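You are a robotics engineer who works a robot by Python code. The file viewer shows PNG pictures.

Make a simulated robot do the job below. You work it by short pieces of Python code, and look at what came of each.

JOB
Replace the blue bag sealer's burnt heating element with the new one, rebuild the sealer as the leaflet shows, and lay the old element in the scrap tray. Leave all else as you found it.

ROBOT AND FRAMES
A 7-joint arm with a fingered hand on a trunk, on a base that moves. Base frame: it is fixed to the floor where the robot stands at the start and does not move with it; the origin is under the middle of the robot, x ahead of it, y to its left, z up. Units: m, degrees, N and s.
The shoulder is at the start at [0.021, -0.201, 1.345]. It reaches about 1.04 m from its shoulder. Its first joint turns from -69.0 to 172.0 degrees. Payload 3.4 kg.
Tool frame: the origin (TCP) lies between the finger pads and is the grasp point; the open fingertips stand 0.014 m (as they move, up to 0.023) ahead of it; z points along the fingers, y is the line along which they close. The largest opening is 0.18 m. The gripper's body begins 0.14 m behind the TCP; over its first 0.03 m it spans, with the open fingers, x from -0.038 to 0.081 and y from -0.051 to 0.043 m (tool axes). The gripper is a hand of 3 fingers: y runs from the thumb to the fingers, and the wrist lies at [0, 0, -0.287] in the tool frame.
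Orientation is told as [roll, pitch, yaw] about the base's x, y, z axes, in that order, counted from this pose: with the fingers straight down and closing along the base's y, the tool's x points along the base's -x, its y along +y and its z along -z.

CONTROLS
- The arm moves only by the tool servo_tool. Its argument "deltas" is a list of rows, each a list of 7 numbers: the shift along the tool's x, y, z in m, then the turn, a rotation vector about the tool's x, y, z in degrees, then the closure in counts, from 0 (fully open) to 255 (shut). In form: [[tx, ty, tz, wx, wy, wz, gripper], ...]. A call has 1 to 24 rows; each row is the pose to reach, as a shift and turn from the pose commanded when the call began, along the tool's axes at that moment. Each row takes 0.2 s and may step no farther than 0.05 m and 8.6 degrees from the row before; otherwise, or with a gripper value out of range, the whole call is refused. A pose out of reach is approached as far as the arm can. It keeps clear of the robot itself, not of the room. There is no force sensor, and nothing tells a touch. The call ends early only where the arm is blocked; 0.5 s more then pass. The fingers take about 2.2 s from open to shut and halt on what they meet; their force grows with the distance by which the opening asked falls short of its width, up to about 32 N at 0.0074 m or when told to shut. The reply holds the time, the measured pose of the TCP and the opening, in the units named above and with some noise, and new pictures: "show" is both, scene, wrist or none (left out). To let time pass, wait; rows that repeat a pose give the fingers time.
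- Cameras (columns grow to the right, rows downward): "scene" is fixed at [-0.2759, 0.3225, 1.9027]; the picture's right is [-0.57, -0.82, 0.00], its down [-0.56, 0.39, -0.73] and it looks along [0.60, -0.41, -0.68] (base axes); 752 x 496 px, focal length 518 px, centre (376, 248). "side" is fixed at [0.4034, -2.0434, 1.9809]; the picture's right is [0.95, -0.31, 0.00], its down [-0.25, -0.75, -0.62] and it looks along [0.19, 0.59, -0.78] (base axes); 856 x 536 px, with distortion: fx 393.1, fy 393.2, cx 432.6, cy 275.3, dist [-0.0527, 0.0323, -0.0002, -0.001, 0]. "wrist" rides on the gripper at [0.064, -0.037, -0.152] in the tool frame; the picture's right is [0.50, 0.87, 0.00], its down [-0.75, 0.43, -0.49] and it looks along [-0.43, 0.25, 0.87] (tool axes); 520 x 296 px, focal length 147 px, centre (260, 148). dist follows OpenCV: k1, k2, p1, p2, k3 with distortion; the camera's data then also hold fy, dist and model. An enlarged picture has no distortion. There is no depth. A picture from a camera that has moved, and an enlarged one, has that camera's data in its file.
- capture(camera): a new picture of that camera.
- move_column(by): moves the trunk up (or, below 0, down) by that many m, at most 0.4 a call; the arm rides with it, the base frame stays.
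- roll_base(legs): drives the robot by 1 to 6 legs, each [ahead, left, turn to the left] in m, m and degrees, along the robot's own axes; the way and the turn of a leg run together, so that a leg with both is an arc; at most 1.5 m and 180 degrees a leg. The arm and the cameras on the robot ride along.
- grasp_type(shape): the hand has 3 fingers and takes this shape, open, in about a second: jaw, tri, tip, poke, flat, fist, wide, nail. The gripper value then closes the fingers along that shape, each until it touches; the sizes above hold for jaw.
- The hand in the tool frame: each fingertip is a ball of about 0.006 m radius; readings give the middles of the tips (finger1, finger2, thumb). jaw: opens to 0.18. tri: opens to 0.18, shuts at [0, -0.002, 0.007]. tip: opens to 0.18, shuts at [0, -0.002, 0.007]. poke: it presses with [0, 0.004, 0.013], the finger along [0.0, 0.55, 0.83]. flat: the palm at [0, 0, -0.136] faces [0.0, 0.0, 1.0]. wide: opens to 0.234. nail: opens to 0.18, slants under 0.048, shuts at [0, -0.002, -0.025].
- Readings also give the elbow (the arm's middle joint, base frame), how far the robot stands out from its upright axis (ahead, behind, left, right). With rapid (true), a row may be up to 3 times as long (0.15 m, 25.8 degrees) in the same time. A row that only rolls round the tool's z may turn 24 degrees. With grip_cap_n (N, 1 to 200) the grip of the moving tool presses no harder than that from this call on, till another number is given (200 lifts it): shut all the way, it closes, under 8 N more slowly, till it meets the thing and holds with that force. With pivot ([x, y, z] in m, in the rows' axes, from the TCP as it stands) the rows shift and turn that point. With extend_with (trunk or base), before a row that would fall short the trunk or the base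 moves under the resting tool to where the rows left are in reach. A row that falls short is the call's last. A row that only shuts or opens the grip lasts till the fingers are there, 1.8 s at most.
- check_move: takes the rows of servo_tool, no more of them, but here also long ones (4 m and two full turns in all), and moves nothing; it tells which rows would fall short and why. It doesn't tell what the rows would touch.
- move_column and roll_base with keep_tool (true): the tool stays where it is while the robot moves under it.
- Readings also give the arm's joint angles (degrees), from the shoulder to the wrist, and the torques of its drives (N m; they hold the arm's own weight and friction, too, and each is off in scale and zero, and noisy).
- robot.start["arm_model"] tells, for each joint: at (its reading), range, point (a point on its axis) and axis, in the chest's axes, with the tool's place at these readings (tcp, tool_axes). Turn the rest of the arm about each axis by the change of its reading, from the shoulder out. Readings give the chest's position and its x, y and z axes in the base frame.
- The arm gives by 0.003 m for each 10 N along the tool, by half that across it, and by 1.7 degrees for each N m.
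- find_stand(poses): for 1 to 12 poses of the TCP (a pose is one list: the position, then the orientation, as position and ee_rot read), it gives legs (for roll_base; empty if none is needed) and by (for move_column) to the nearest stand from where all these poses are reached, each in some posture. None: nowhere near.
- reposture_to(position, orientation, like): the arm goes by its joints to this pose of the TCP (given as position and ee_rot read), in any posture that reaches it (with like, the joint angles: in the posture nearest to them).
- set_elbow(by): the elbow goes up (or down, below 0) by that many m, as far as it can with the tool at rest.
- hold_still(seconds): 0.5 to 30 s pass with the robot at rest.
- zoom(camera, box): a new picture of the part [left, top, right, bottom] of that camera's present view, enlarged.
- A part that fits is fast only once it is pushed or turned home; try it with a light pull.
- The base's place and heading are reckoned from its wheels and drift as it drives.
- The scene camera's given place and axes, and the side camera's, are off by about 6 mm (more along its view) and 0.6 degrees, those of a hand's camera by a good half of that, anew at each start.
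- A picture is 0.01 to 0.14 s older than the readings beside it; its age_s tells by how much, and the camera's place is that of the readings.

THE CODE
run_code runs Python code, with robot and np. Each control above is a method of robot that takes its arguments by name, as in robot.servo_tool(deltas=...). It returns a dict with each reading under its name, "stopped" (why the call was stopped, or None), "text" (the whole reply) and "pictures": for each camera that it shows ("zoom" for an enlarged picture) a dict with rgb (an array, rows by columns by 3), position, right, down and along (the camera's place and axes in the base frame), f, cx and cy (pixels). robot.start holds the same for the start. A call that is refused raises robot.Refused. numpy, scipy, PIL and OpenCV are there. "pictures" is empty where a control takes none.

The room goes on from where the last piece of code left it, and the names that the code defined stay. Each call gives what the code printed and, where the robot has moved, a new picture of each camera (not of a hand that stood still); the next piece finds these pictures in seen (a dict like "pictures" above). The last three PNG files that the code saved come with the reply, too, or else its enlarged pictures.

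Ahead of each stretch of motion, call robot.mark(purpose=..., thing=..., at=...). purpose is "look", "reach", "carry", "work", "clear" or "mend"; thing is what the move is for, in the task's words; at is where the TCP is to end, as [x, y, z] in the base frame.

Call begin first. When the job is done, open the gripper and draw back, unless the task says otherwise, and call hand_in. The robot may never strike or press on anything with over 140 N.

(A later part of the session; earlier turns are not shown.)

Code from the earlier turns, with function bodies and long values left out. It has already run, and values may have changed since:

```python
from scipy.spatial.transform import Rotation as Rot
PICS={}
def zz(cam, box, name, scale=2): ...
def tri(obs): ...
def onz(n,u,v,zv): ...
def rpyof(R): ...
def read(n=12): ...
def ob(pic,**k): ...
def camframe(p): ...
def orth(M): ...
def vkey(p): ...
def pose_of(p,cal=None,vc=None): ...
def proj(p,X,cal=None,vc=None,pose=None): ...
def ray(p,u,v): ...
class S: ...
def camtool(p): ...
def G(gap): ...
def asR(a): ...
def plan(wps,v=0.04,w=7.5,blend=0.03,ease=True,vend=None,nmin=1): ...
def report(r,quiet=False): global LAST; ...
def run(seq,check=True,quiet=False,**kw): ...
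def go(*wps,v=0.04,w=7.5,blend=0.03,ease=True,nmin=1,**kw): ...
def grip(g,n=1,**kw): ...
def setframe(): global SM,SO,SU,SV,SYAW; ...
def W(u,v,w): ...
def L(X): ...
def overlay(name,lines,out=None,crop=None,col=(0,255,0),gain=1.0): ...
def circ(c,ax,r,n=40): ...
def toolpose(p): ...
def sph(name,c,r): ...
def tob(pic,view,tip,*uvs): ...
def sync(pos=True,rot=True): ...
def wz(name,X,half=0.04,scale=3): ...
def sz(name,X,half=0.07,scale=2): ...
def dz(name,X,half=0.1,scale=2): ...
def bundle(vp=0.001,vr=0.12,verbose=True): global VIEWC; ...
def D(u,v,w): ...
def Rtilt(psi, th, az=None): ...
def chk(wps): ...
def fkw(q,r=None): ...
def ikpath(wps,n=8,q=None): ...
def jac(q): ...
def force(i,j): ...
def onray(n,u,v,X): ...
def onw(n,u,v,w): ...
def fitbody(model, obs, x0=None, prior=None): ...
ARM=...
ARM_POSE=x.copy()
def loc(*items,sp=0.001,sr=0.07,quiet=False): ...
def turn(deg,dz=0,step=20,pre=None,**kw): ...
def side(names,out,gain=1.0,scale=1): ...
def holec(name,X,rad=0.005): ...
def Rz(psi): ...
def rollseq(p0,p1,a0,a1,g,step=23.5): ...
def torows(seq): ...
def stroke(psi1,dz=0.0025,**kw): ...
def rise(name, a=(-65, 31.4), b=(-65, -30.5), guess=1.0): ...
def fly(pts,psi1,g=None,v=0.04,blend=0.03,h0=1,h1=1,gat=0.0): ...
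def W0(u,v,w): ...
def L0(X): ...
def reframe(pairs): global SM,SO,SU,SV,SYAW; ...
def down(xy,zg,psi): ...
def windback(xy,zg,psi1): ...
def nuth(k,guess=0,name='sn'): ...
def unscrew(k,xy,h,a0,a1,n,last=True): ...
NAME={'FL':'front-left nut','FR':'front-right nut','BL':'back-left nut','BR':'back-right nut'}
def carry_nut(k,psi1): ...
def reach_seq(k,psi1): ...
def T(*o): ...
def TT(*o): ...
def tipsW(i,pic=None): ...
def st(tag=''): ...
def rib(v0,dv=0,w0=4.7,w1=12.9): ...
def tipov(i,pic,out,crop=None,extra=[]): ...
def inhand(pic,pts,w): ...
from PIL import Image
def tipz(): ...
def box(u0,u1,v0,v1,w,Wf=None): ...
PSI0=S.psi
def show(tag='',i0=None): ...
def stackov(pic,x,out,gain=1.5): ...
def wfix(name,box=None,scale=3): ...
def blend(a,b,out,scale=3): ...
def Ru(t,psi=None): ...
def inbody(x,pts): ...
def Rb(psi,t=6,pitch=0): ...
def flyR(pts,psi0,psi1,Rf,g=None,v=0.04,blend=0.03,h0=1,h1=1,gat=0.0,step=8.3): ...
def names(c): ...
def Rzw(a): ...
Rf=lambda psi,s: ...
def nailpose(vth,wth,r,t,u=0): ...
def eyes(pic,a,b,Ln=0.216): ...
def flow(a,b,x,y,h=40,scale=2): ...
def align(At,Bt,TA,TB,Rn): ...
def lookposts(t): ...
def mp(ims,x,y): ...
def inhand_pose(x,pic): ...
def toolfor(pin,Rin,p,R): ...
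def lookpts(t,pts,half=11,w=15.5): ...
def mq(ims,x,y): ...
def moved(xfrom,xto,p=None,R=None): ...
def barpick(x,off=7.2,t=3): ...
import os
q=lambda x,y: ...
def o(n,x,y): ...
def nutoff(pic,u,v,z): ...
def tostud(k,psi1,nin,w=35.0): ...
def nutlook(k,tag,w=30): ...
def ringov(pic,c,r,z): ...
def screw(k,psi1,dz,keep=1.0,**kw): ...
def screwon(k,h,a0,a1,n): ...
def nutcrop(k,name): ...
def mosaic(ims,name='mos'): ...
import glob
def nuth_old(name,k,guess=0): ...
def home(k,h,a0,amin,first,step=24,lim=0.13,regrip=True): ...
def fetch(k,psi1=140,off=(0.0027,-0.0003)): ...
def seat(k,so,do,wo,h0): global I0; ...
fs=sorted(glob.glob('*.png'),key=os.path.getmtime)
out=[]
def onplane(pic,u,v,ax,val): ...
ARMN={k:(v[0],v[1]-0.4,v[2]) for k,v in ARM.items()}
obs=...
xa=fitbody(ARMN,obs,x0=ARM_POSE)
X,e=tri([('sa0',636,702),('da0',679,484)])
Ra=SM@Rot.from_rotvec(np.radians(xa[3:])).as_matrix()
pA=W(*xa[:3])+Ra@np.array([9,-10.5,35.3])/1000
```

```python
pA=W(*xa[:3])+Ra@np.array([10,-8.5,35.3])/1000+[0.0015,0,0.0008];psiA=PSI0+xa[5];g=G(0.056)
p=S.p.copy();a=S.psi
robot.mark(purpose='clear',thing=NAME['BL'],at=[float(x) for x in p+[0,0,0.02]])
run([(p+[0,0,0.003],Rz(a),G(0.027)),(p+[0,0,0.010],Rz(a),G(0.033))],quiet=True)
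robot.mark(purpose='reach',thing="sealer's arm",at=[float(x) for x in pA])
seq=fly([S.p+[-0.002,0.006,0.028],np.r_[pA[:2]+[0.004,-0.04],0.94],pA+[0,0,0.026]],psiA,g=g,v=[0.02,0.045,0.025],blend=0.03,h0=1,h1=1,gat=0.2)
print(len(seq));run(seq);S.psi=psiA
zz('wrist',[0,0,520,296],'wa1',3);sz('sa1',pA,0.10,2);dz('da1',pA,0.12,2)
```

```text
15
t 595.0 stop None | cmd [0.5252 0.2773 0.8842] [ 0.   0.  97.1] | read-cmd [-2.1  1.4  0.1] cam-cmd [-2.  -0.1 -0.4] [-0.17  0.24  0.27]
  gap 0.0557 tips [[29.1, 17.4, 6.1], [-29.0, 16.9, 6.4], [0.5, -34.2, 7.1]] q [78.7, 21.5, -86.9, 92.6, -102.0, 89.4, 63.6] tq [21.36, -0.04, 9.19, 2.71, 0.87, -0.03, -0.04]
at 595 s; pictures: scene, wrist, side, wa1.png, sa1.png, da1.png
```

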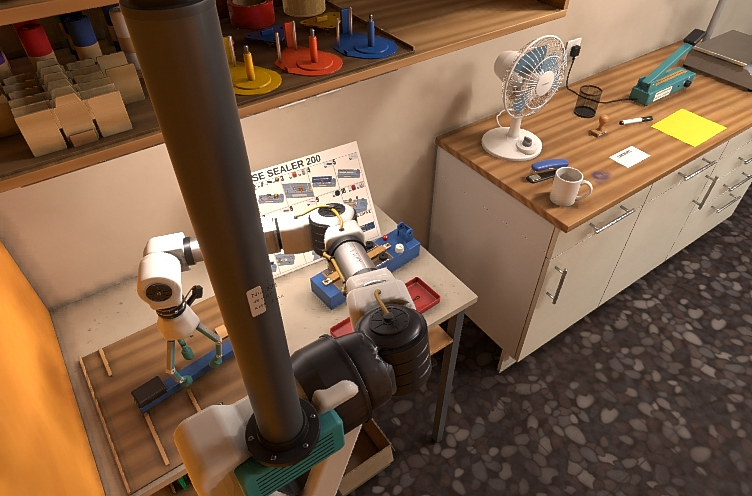

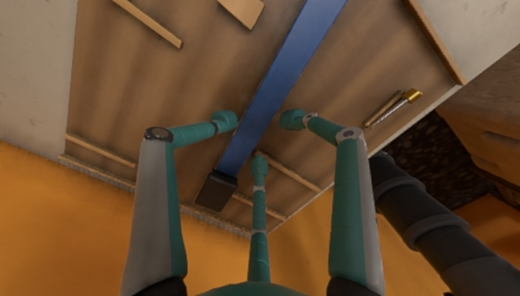

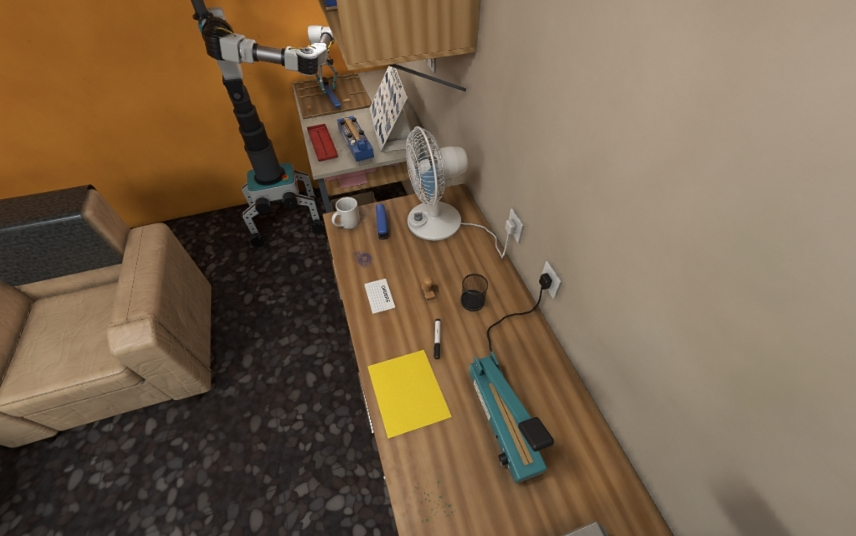

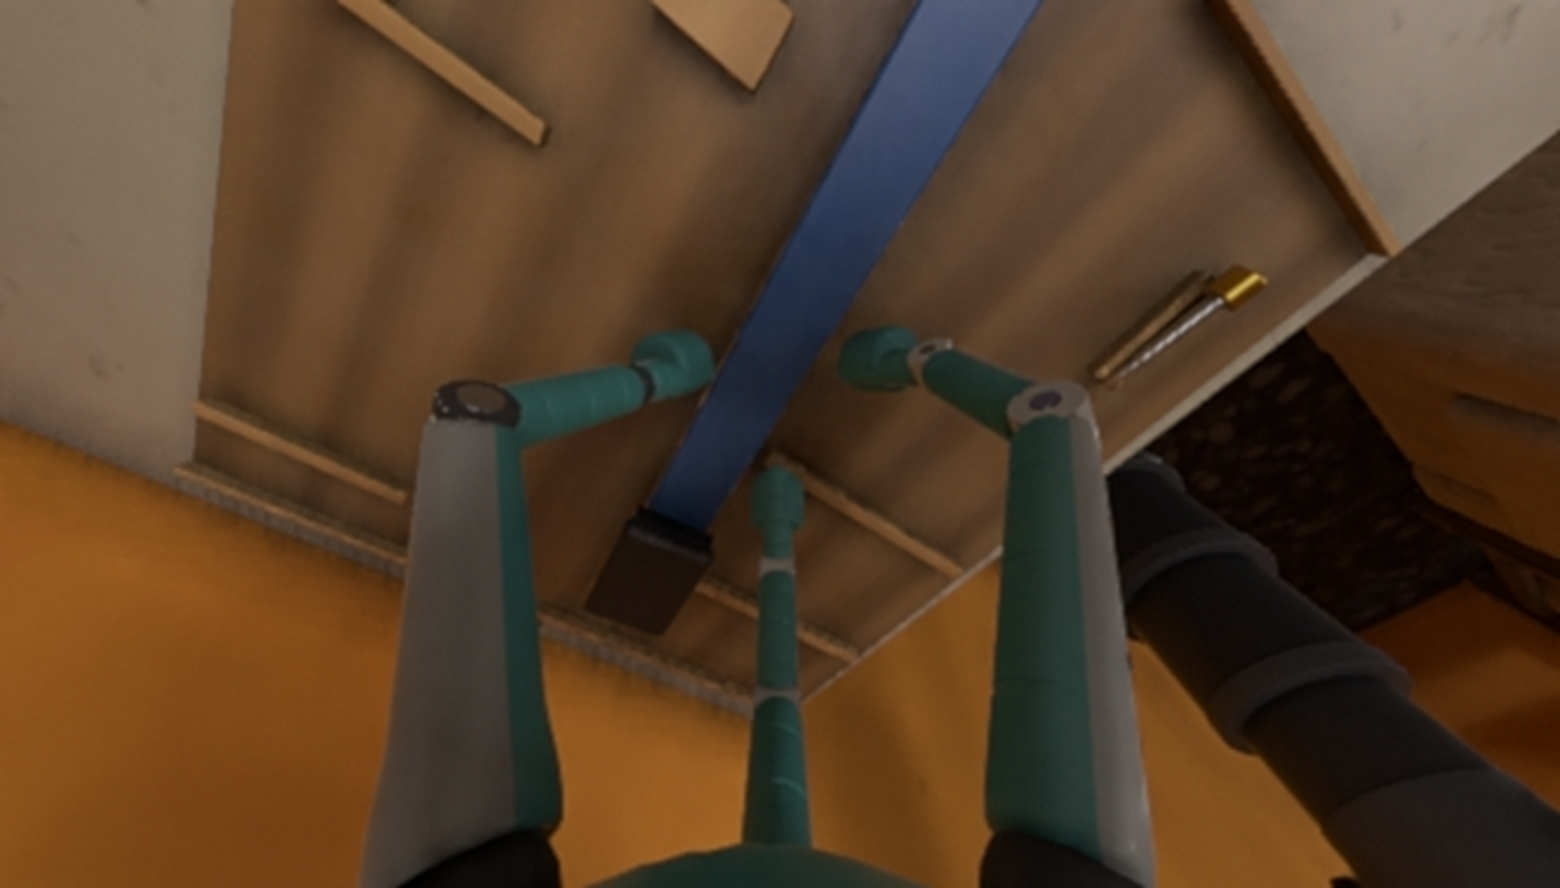

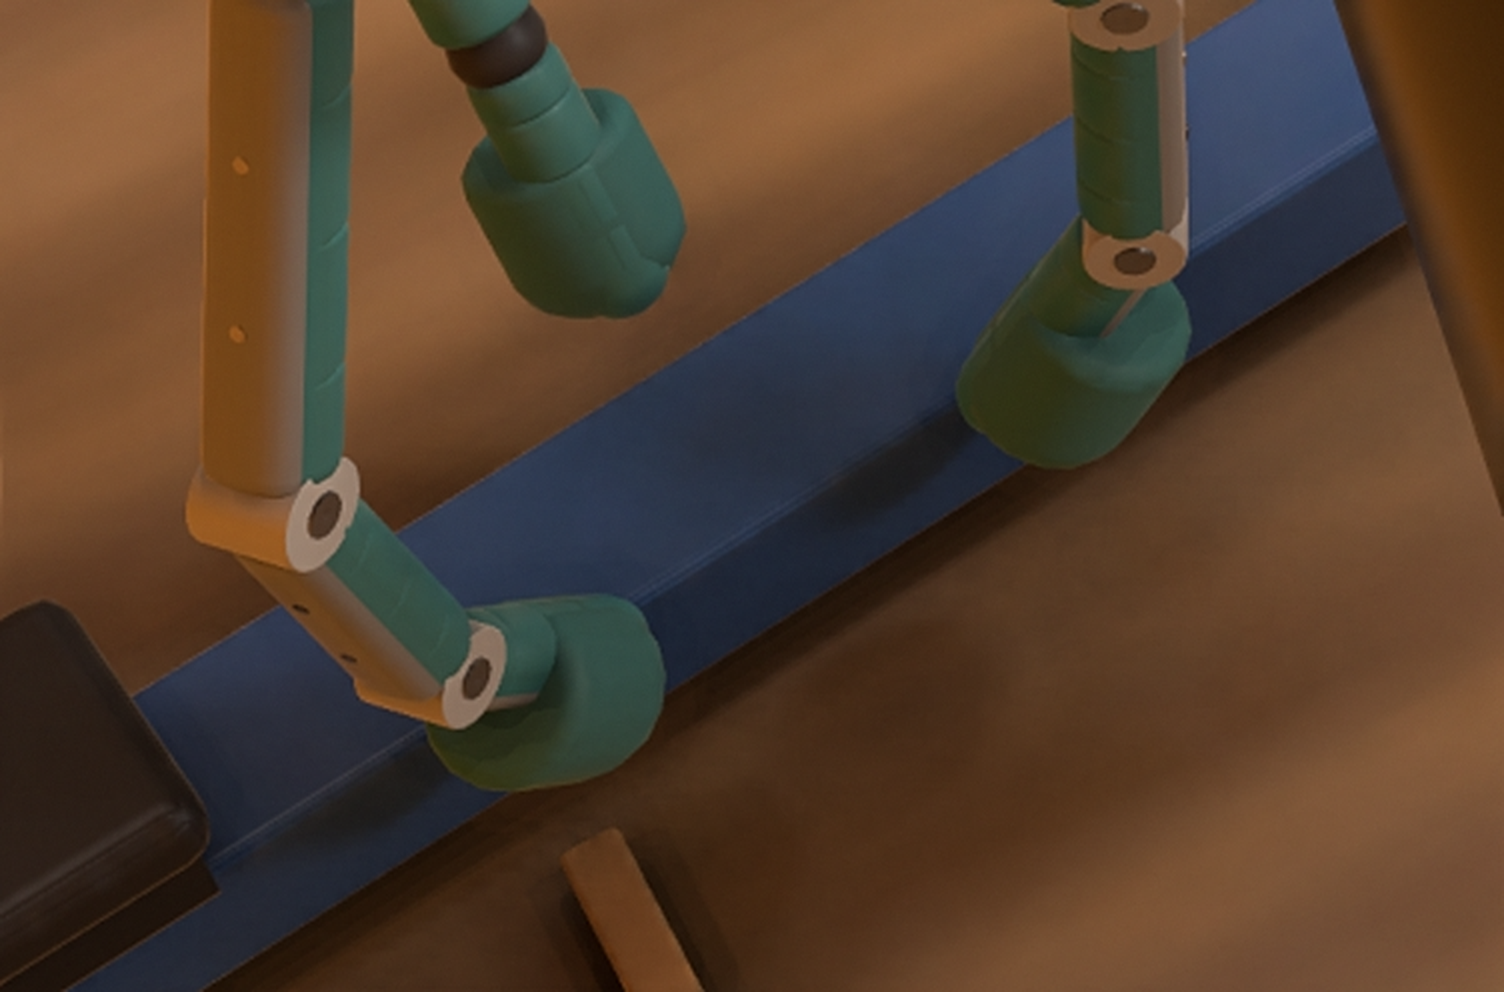

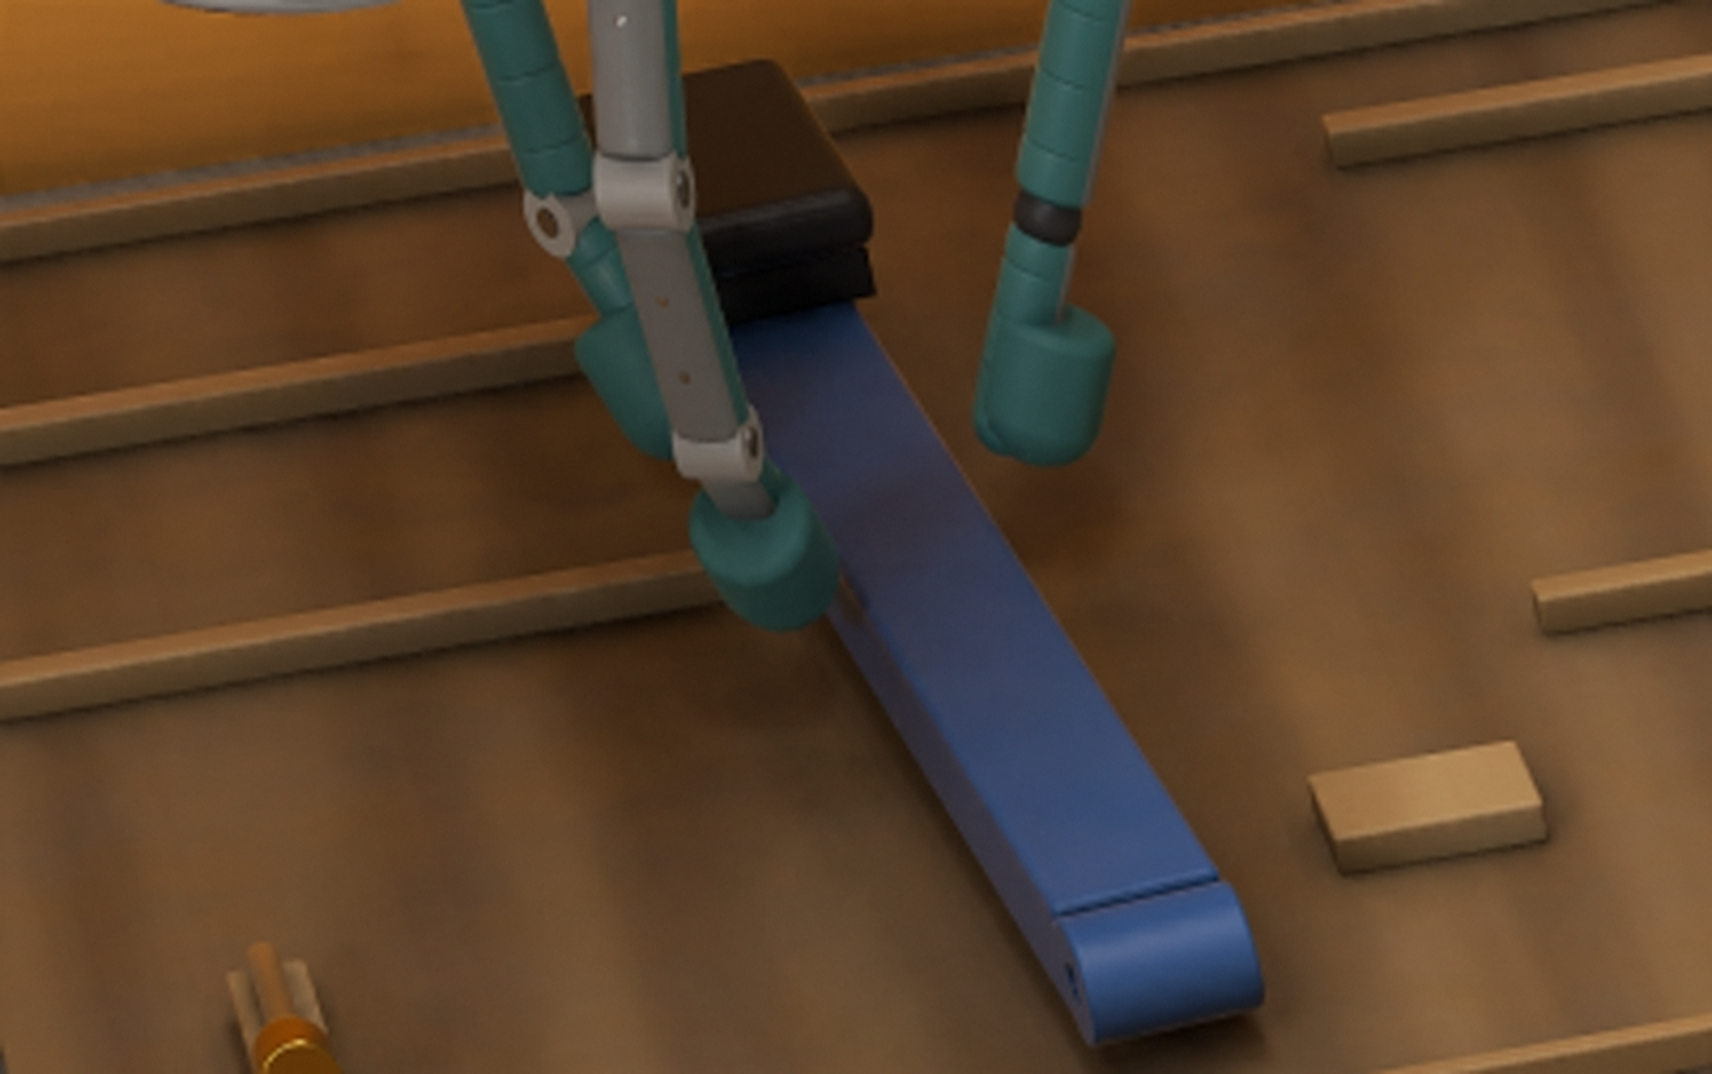

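```python
zt=W(*xa[:3])[2]+0.0425
E=[inbody(xa,[L(onz('wa1',*uv,zt))])[0] for uv in [(917,0),(680,445),(1043,0),(712,528)]];print(E)
tp,tR=toolpose(PICS['wa1']);t=inbody(xa,[L(tp)])[0];print(t)
mid=np.mean([e[1] for e in E]);dv=-8.5-(t[1]-mid);print(mid,dv);assert abs(dv)<3
vh=Ra[:,1];p1=pA+vh*dv/1000
go((p1+[0,0,0.018],None,None),(p1,None,None),v=0.010,quiet=True)
p2=p1-vh*0.003
robot.mark(purpose='carry',thing="sealer's arm",at=[float(x) for x in W(10,-12,35.3)])
run([(p2,S.R,G(0.051)),(p2,S.R,255)],grip_cap_n=200)
run([(p2+[0,0,d/1000],S.R,255) for d in (0.5,1.5,3,4.5,6,8,10,12.5,15,18,21)])
zz('wrist',[0,0,520,296],'wa2',3);sz('sa2',pA+[0,0.02,0.01],0.15,2);dz('da2',pA,0.12,2)
```

```text
[[137.9, 17.1, 43.1], [-32.0, 16.7, 42.6], [156.3, -14.4, 42.8], [-68.4, -16.8, 42.1]]
[9.9, -9.3, 61.7]
0.6499999999999995 1.4499999999999993
t 598.1 stop None | cmd [0.5237 0.2771 0.8582] [ 0.   0.  97.1] | read-cmd [-4.3  0.4  0.1] cam-cmd [-2.2 -0.5 -0.8] [-0.17  0.2   0.23]
  gap 0.0352 tips [[11.8, 9.5, 7.8], [-15.7, 9.9, 7.9], [0.1, -32.6, 8.5]] q [76.7, 21.4, -88.1, 91.9, -103.9, 87.4, 63.3] tq [22.03, -0.21, 9.76, 2.28, 0.56, -0.32, -0.07]
t 600.7 stop None | cmd [0.5237 0.2771 0.8792] [ 0.   0.  97.1] | read-cmd [-1.   0.9 -0.5] cam-cmd [-2.6  1.   0.3] [-0.25  0.33  0.17]
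  gap 0.0313 tips [[0.6, 6.0, 5.9], [-5.1, 7.3, 3.6], [0.3, -32.0, 6.1]] q [78.2, 21.5, -87.0, 92.7, -102.4, 89.1, 63.7] tq [23.55, -0.45, 10.57, 2.79, 1.25, 0.12, -0.06]
at 601 s; pictures: scene, wrist, side, wa2.png, sa2.png, da2.png
```

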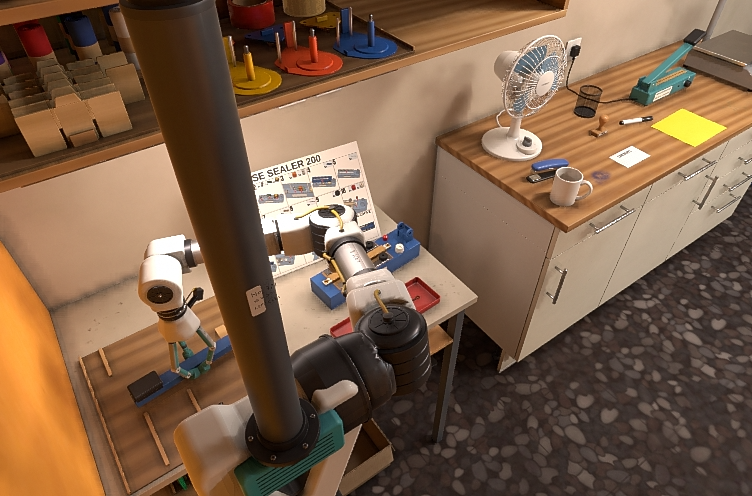

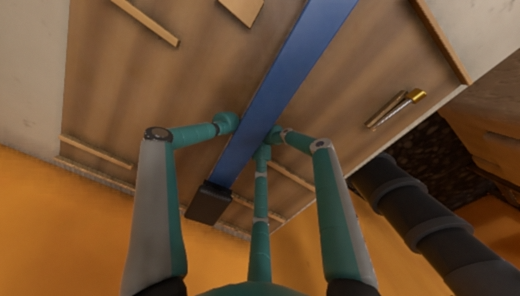

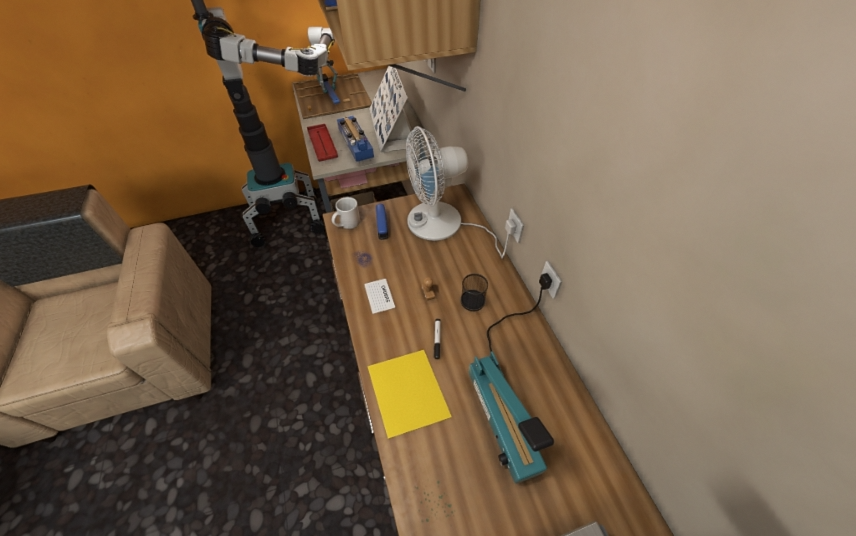

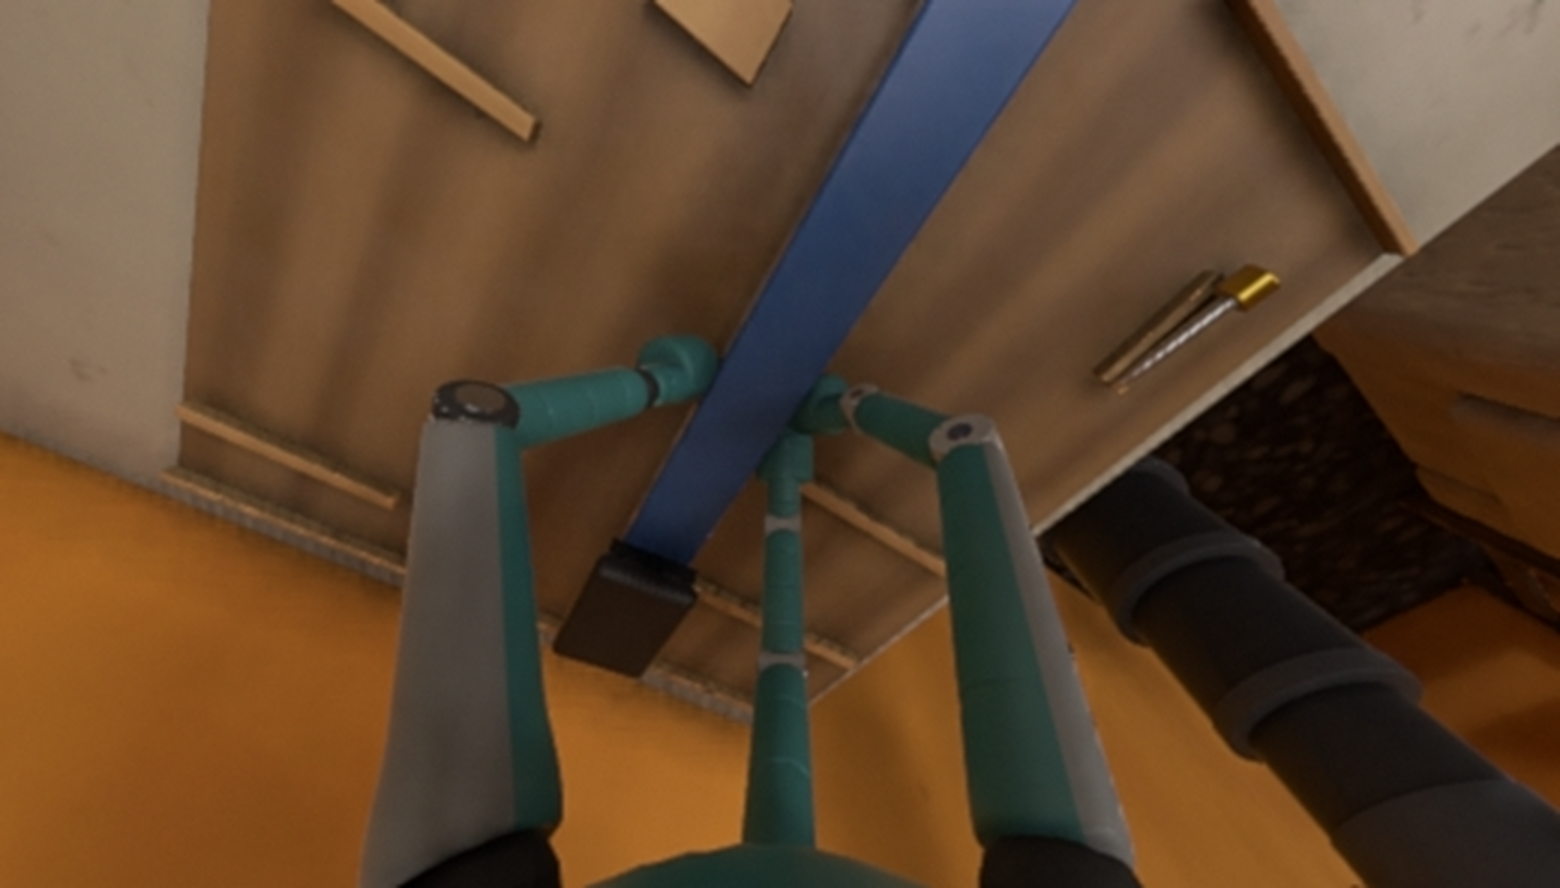

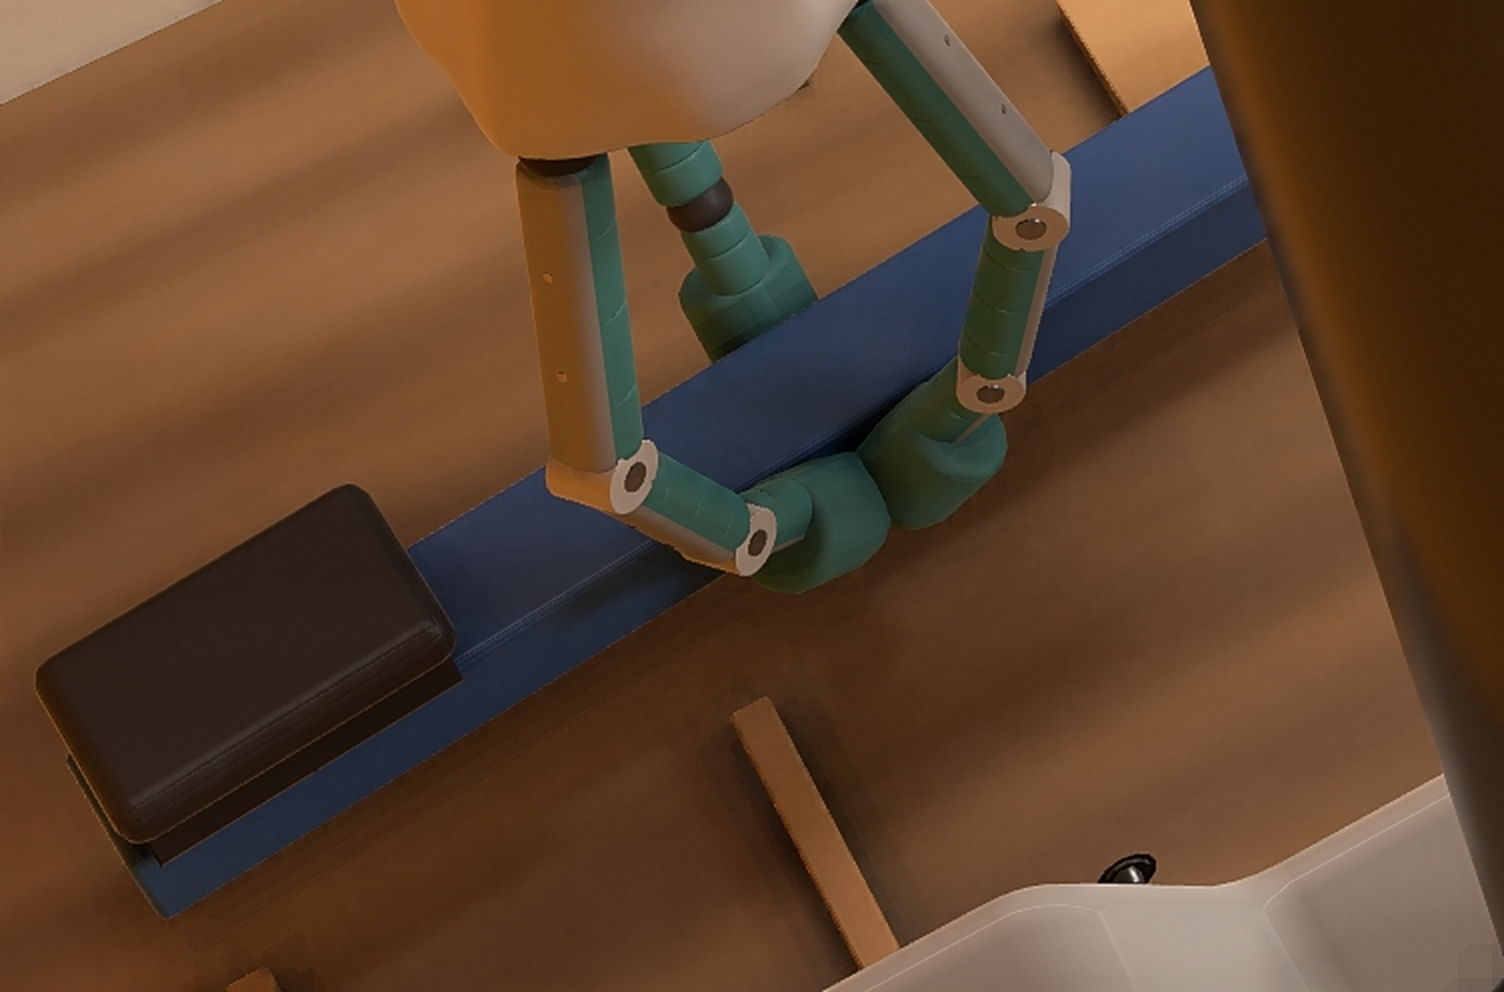

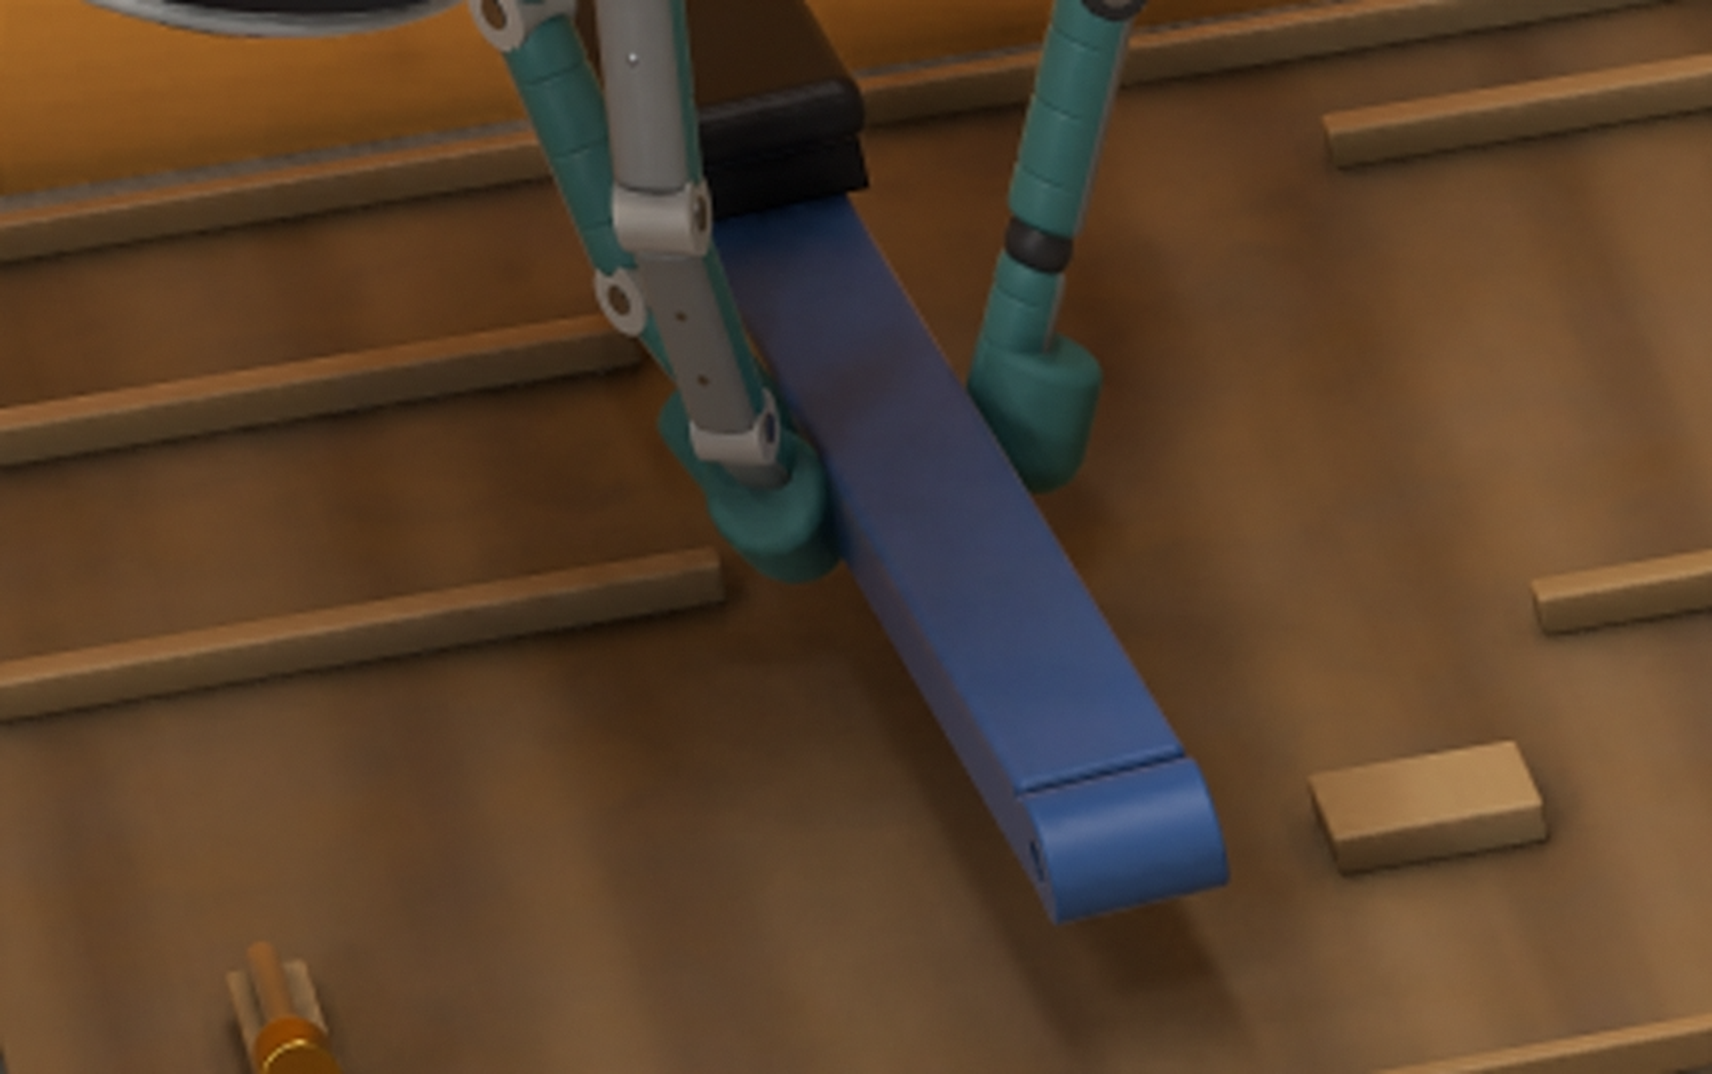

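```python
obs=[('sa2','Lbf',168,919),('sa2','Ltb',66,759),('sa2','padFRb',463,678),('da2','Rtf',1019,794),('da2','Rtb',1185,752),('da2','bore',1036,858),('da2','padBRb',869,187)]
xh=fitbody(ARMN,obs,x0=xa)
pin_,Rin=inhand_pose(xh,'wa2');print(pin_*1000,Rin.round(3))
pT,RT=toolfor(pin_,Rin,W(-1.0,0.2,29),SM);print(pT,rpyof(RT),L(pT))
assert abs(rpyof(RT)[0])<6 and abs(rpyof(RT)[1])<4
p0=S.p.copy();pT=pT+[0,0,0.0008]
seq=plan([(np.r_[p0[:2]+[0.002,-0.012],0.925],None,None),(np.array([0.534,0.17,0.958]),None,None),(np.r_[pT[:2]+[-0.002,0.025],0.960],RT,None),(pT,RT,None)],v=[0.014,0.025,0.03,0.012],blend=0.03)
print(len(seq));run(seq);S.psi=rpyof(RT)[2]
zz('wrist',[0,0,520,296],'wa3',3);sz('sa3',W(20,0,55),0.19,2);dz('da3',W(100,0,50),0.12,2);sz('sa3h',W(172,0,45),0.05,2)
```

```text
fit [-500.32    2.4   -43.03   -0.43   -0.64    0.36] sd [0.25 0.74 0.3  0.85 0.12 0.09] res [-3.  1.  3. -1.  1.  1. -0. -7. -3.  3.  4.  1.  1. -1.]
[ -9.7719 -12.5894  36.6641] [[ 1.     0.023 -0.007]
 [ 0.023 -1.    -0.002]
 [-0.007  0.001 -1.   ]]
[ 0.5676 -0.2194  0.9513] [-0.0897 -0.4252 96.9448] [  9.331  -12.213   65.5708]
24
t 605.9 stop None | cmd [ 0.5676 -0.2194  0.9521] [-0.1 -0.4 96.9] | read-cmd [0.7 2.1 0.2] cam-cmd [-1.1 -0.9  0.4] [0.06 0.35 0.48]
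  gap 0.0309 tips [[4.3, 4.0, 7.3], [0.3, 4.7, 3.3], [-0.1, -32.8, 6.2]] q [81.3, 72.3, -80.1, 83.0, -93.0, 89.9, 3.1] tq [16.41, 4.46, 10.93, 1.37, 1.12, -0.08, -0.09]
at 606 s; pictures: scene, wrist, side, sa3.png, da3.png, sa3h.png
```

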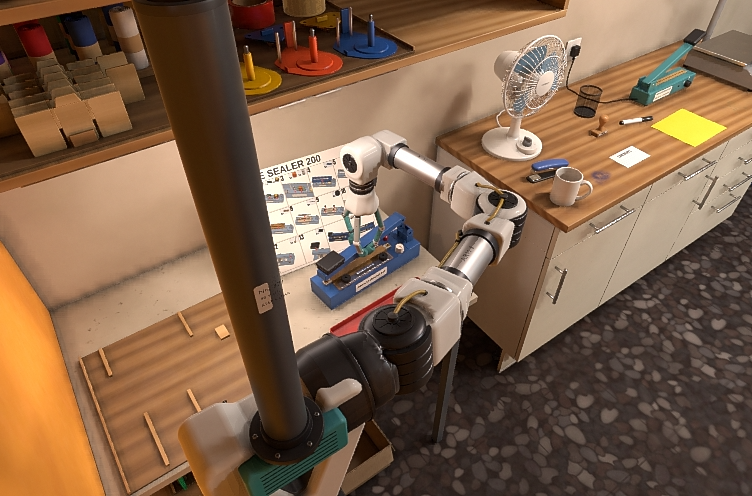

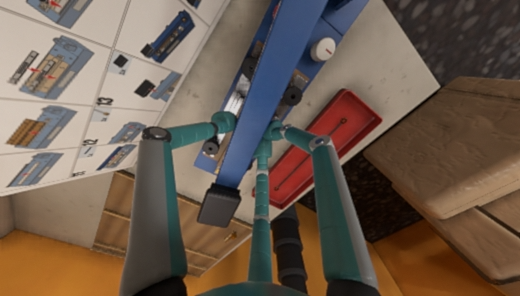

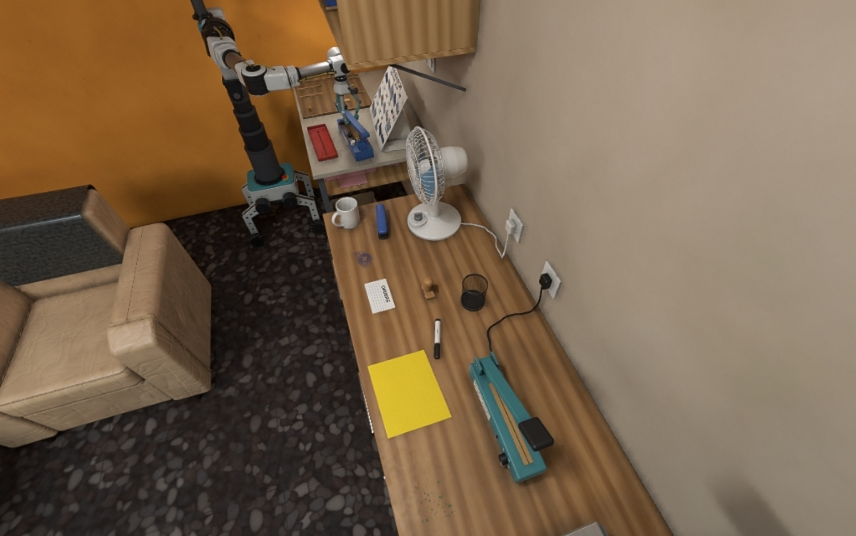

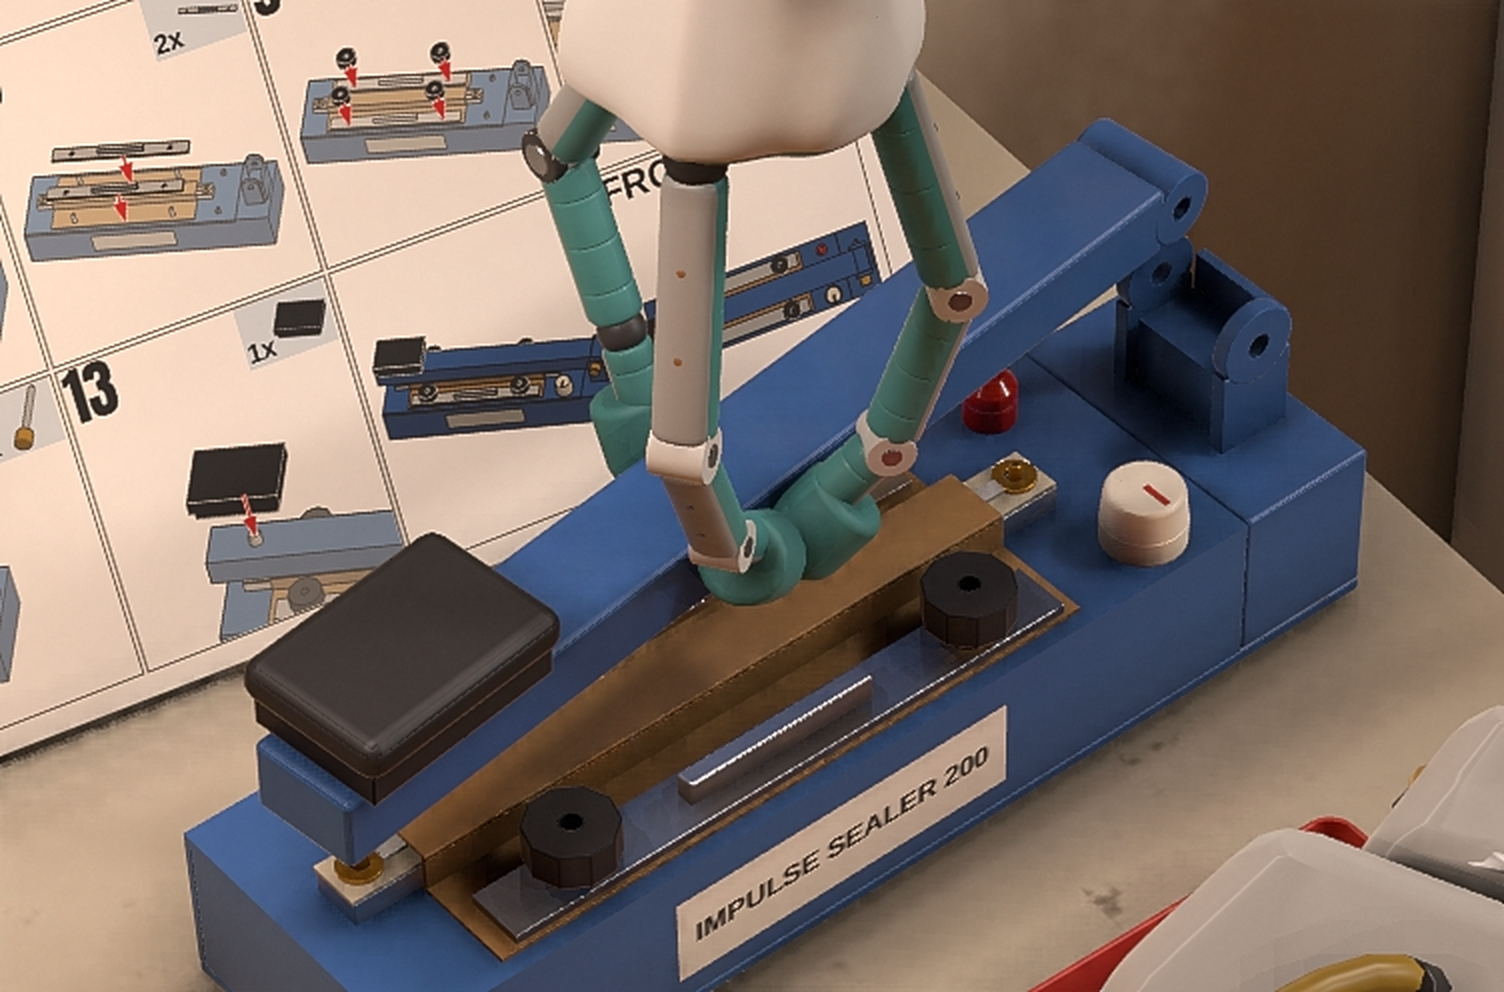

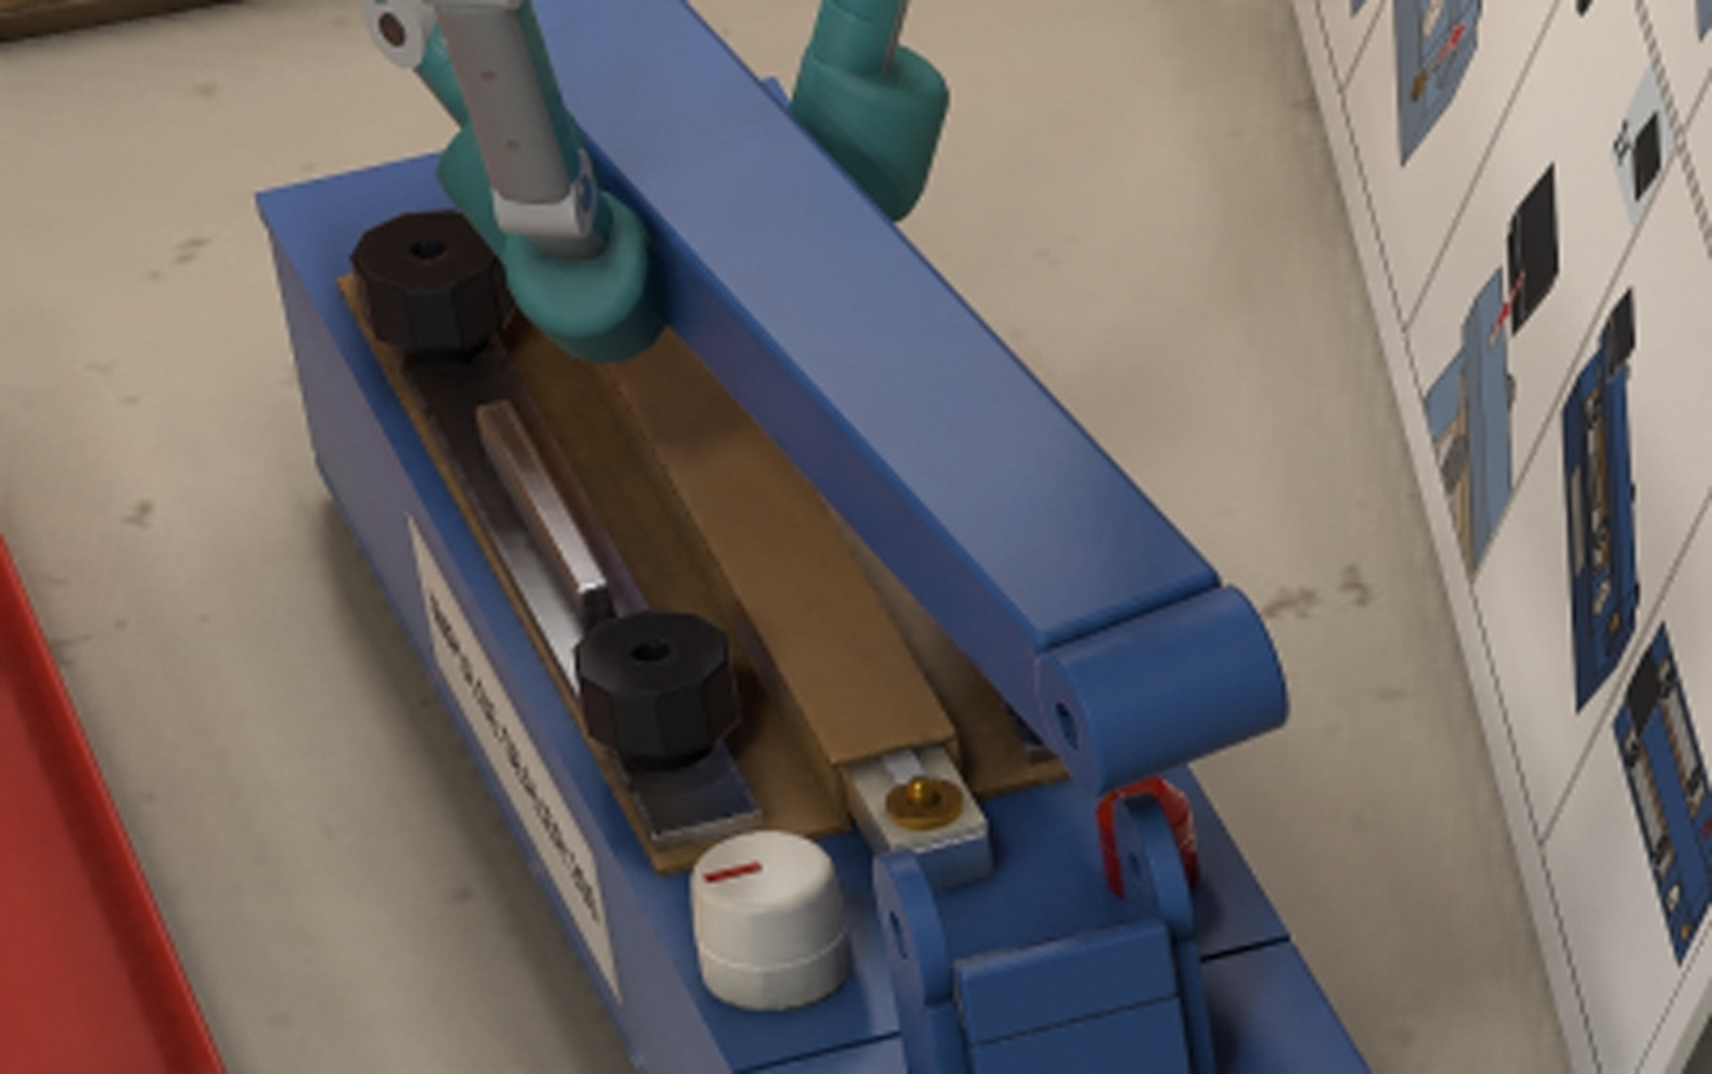

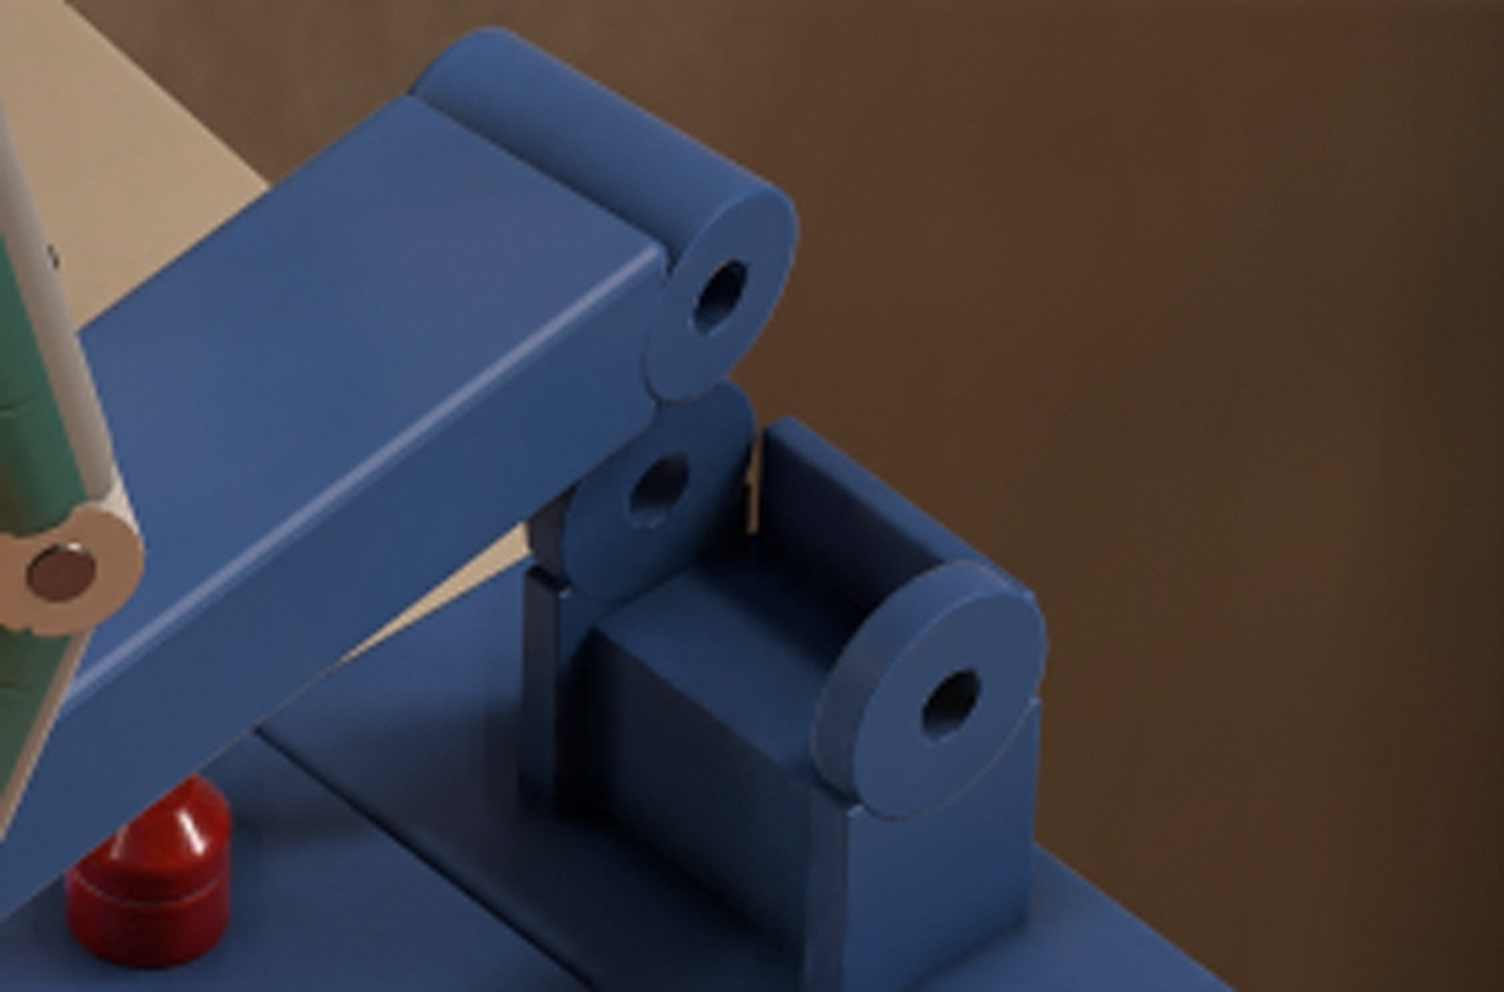

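```python
obs=[('sa3','Lbf',352,866),('sa3','Ltb',258,745),('sa3','Ltf',352,808),('sa3','padFRb',550,668),('sa3h','Rtf',663,250),('sa3h','Rtb',408,94),('sa3h','bore',720,297),('da3','Rtf',1039,643),('da3','Rtb',1218,579),('da3','bore',1065,720)]
xh2=fitbody(ARMN,obs,x0=[0,0,29,0,0,5])
print(T(('sa3h',720,297),('da3',1065,720)))
pin2,Rin2=inhand_pose(xh2,'wa3');print(pin2*1000,Rin2.round(3))
tp,tR=toolpose(PICS['wa3']);print('tips in arm frame',inbody(xh2,[L(t) for t in tipsW(-1,'wa3')]), 'before',inbody(xh,[L(t) for t in tipsW(-2,'wa2')]))
pT,RT=toolfor(pin2,Rin2,W(0,0.2,0),SM);print(rpyof(RT),L(pT))
os.utime('wa3.png')
```

```text
fit [-1.4   0.4  30.97  1.42  0.82  8.38] sd [0.19 0.47 0.34 0.53 0.12 0.09] res [-1. -1.  1. -0. -4. -0.  3.  2.  3. -1.  0.  4. -6. -5. -2. -2. -3.  1.  4.  3.]
(array([173.9,   9.5,  61.7]), 0.3)
[-10.8017 -14.2907  35.8704] [[ 0.993 -0.115  0.006]
 [-0.115 -0.993  0.028]
 [ 0.003 -0.029 -1.   ]]
tips in arm frame [[12.8, -19.1, 29.2], [8.8, -19.2, 33.2], [12.7, 18.0, 29.2]] before [[11.0, -18.4, 30.7], [5.4, -19.8, 33.0], [9.9, 19.6, 30.5]]
[ 1.6295  0.3504 89.0374] [  8.9867 -14.1919  36.3276]
at 606 s; pictures: wa3.png
```

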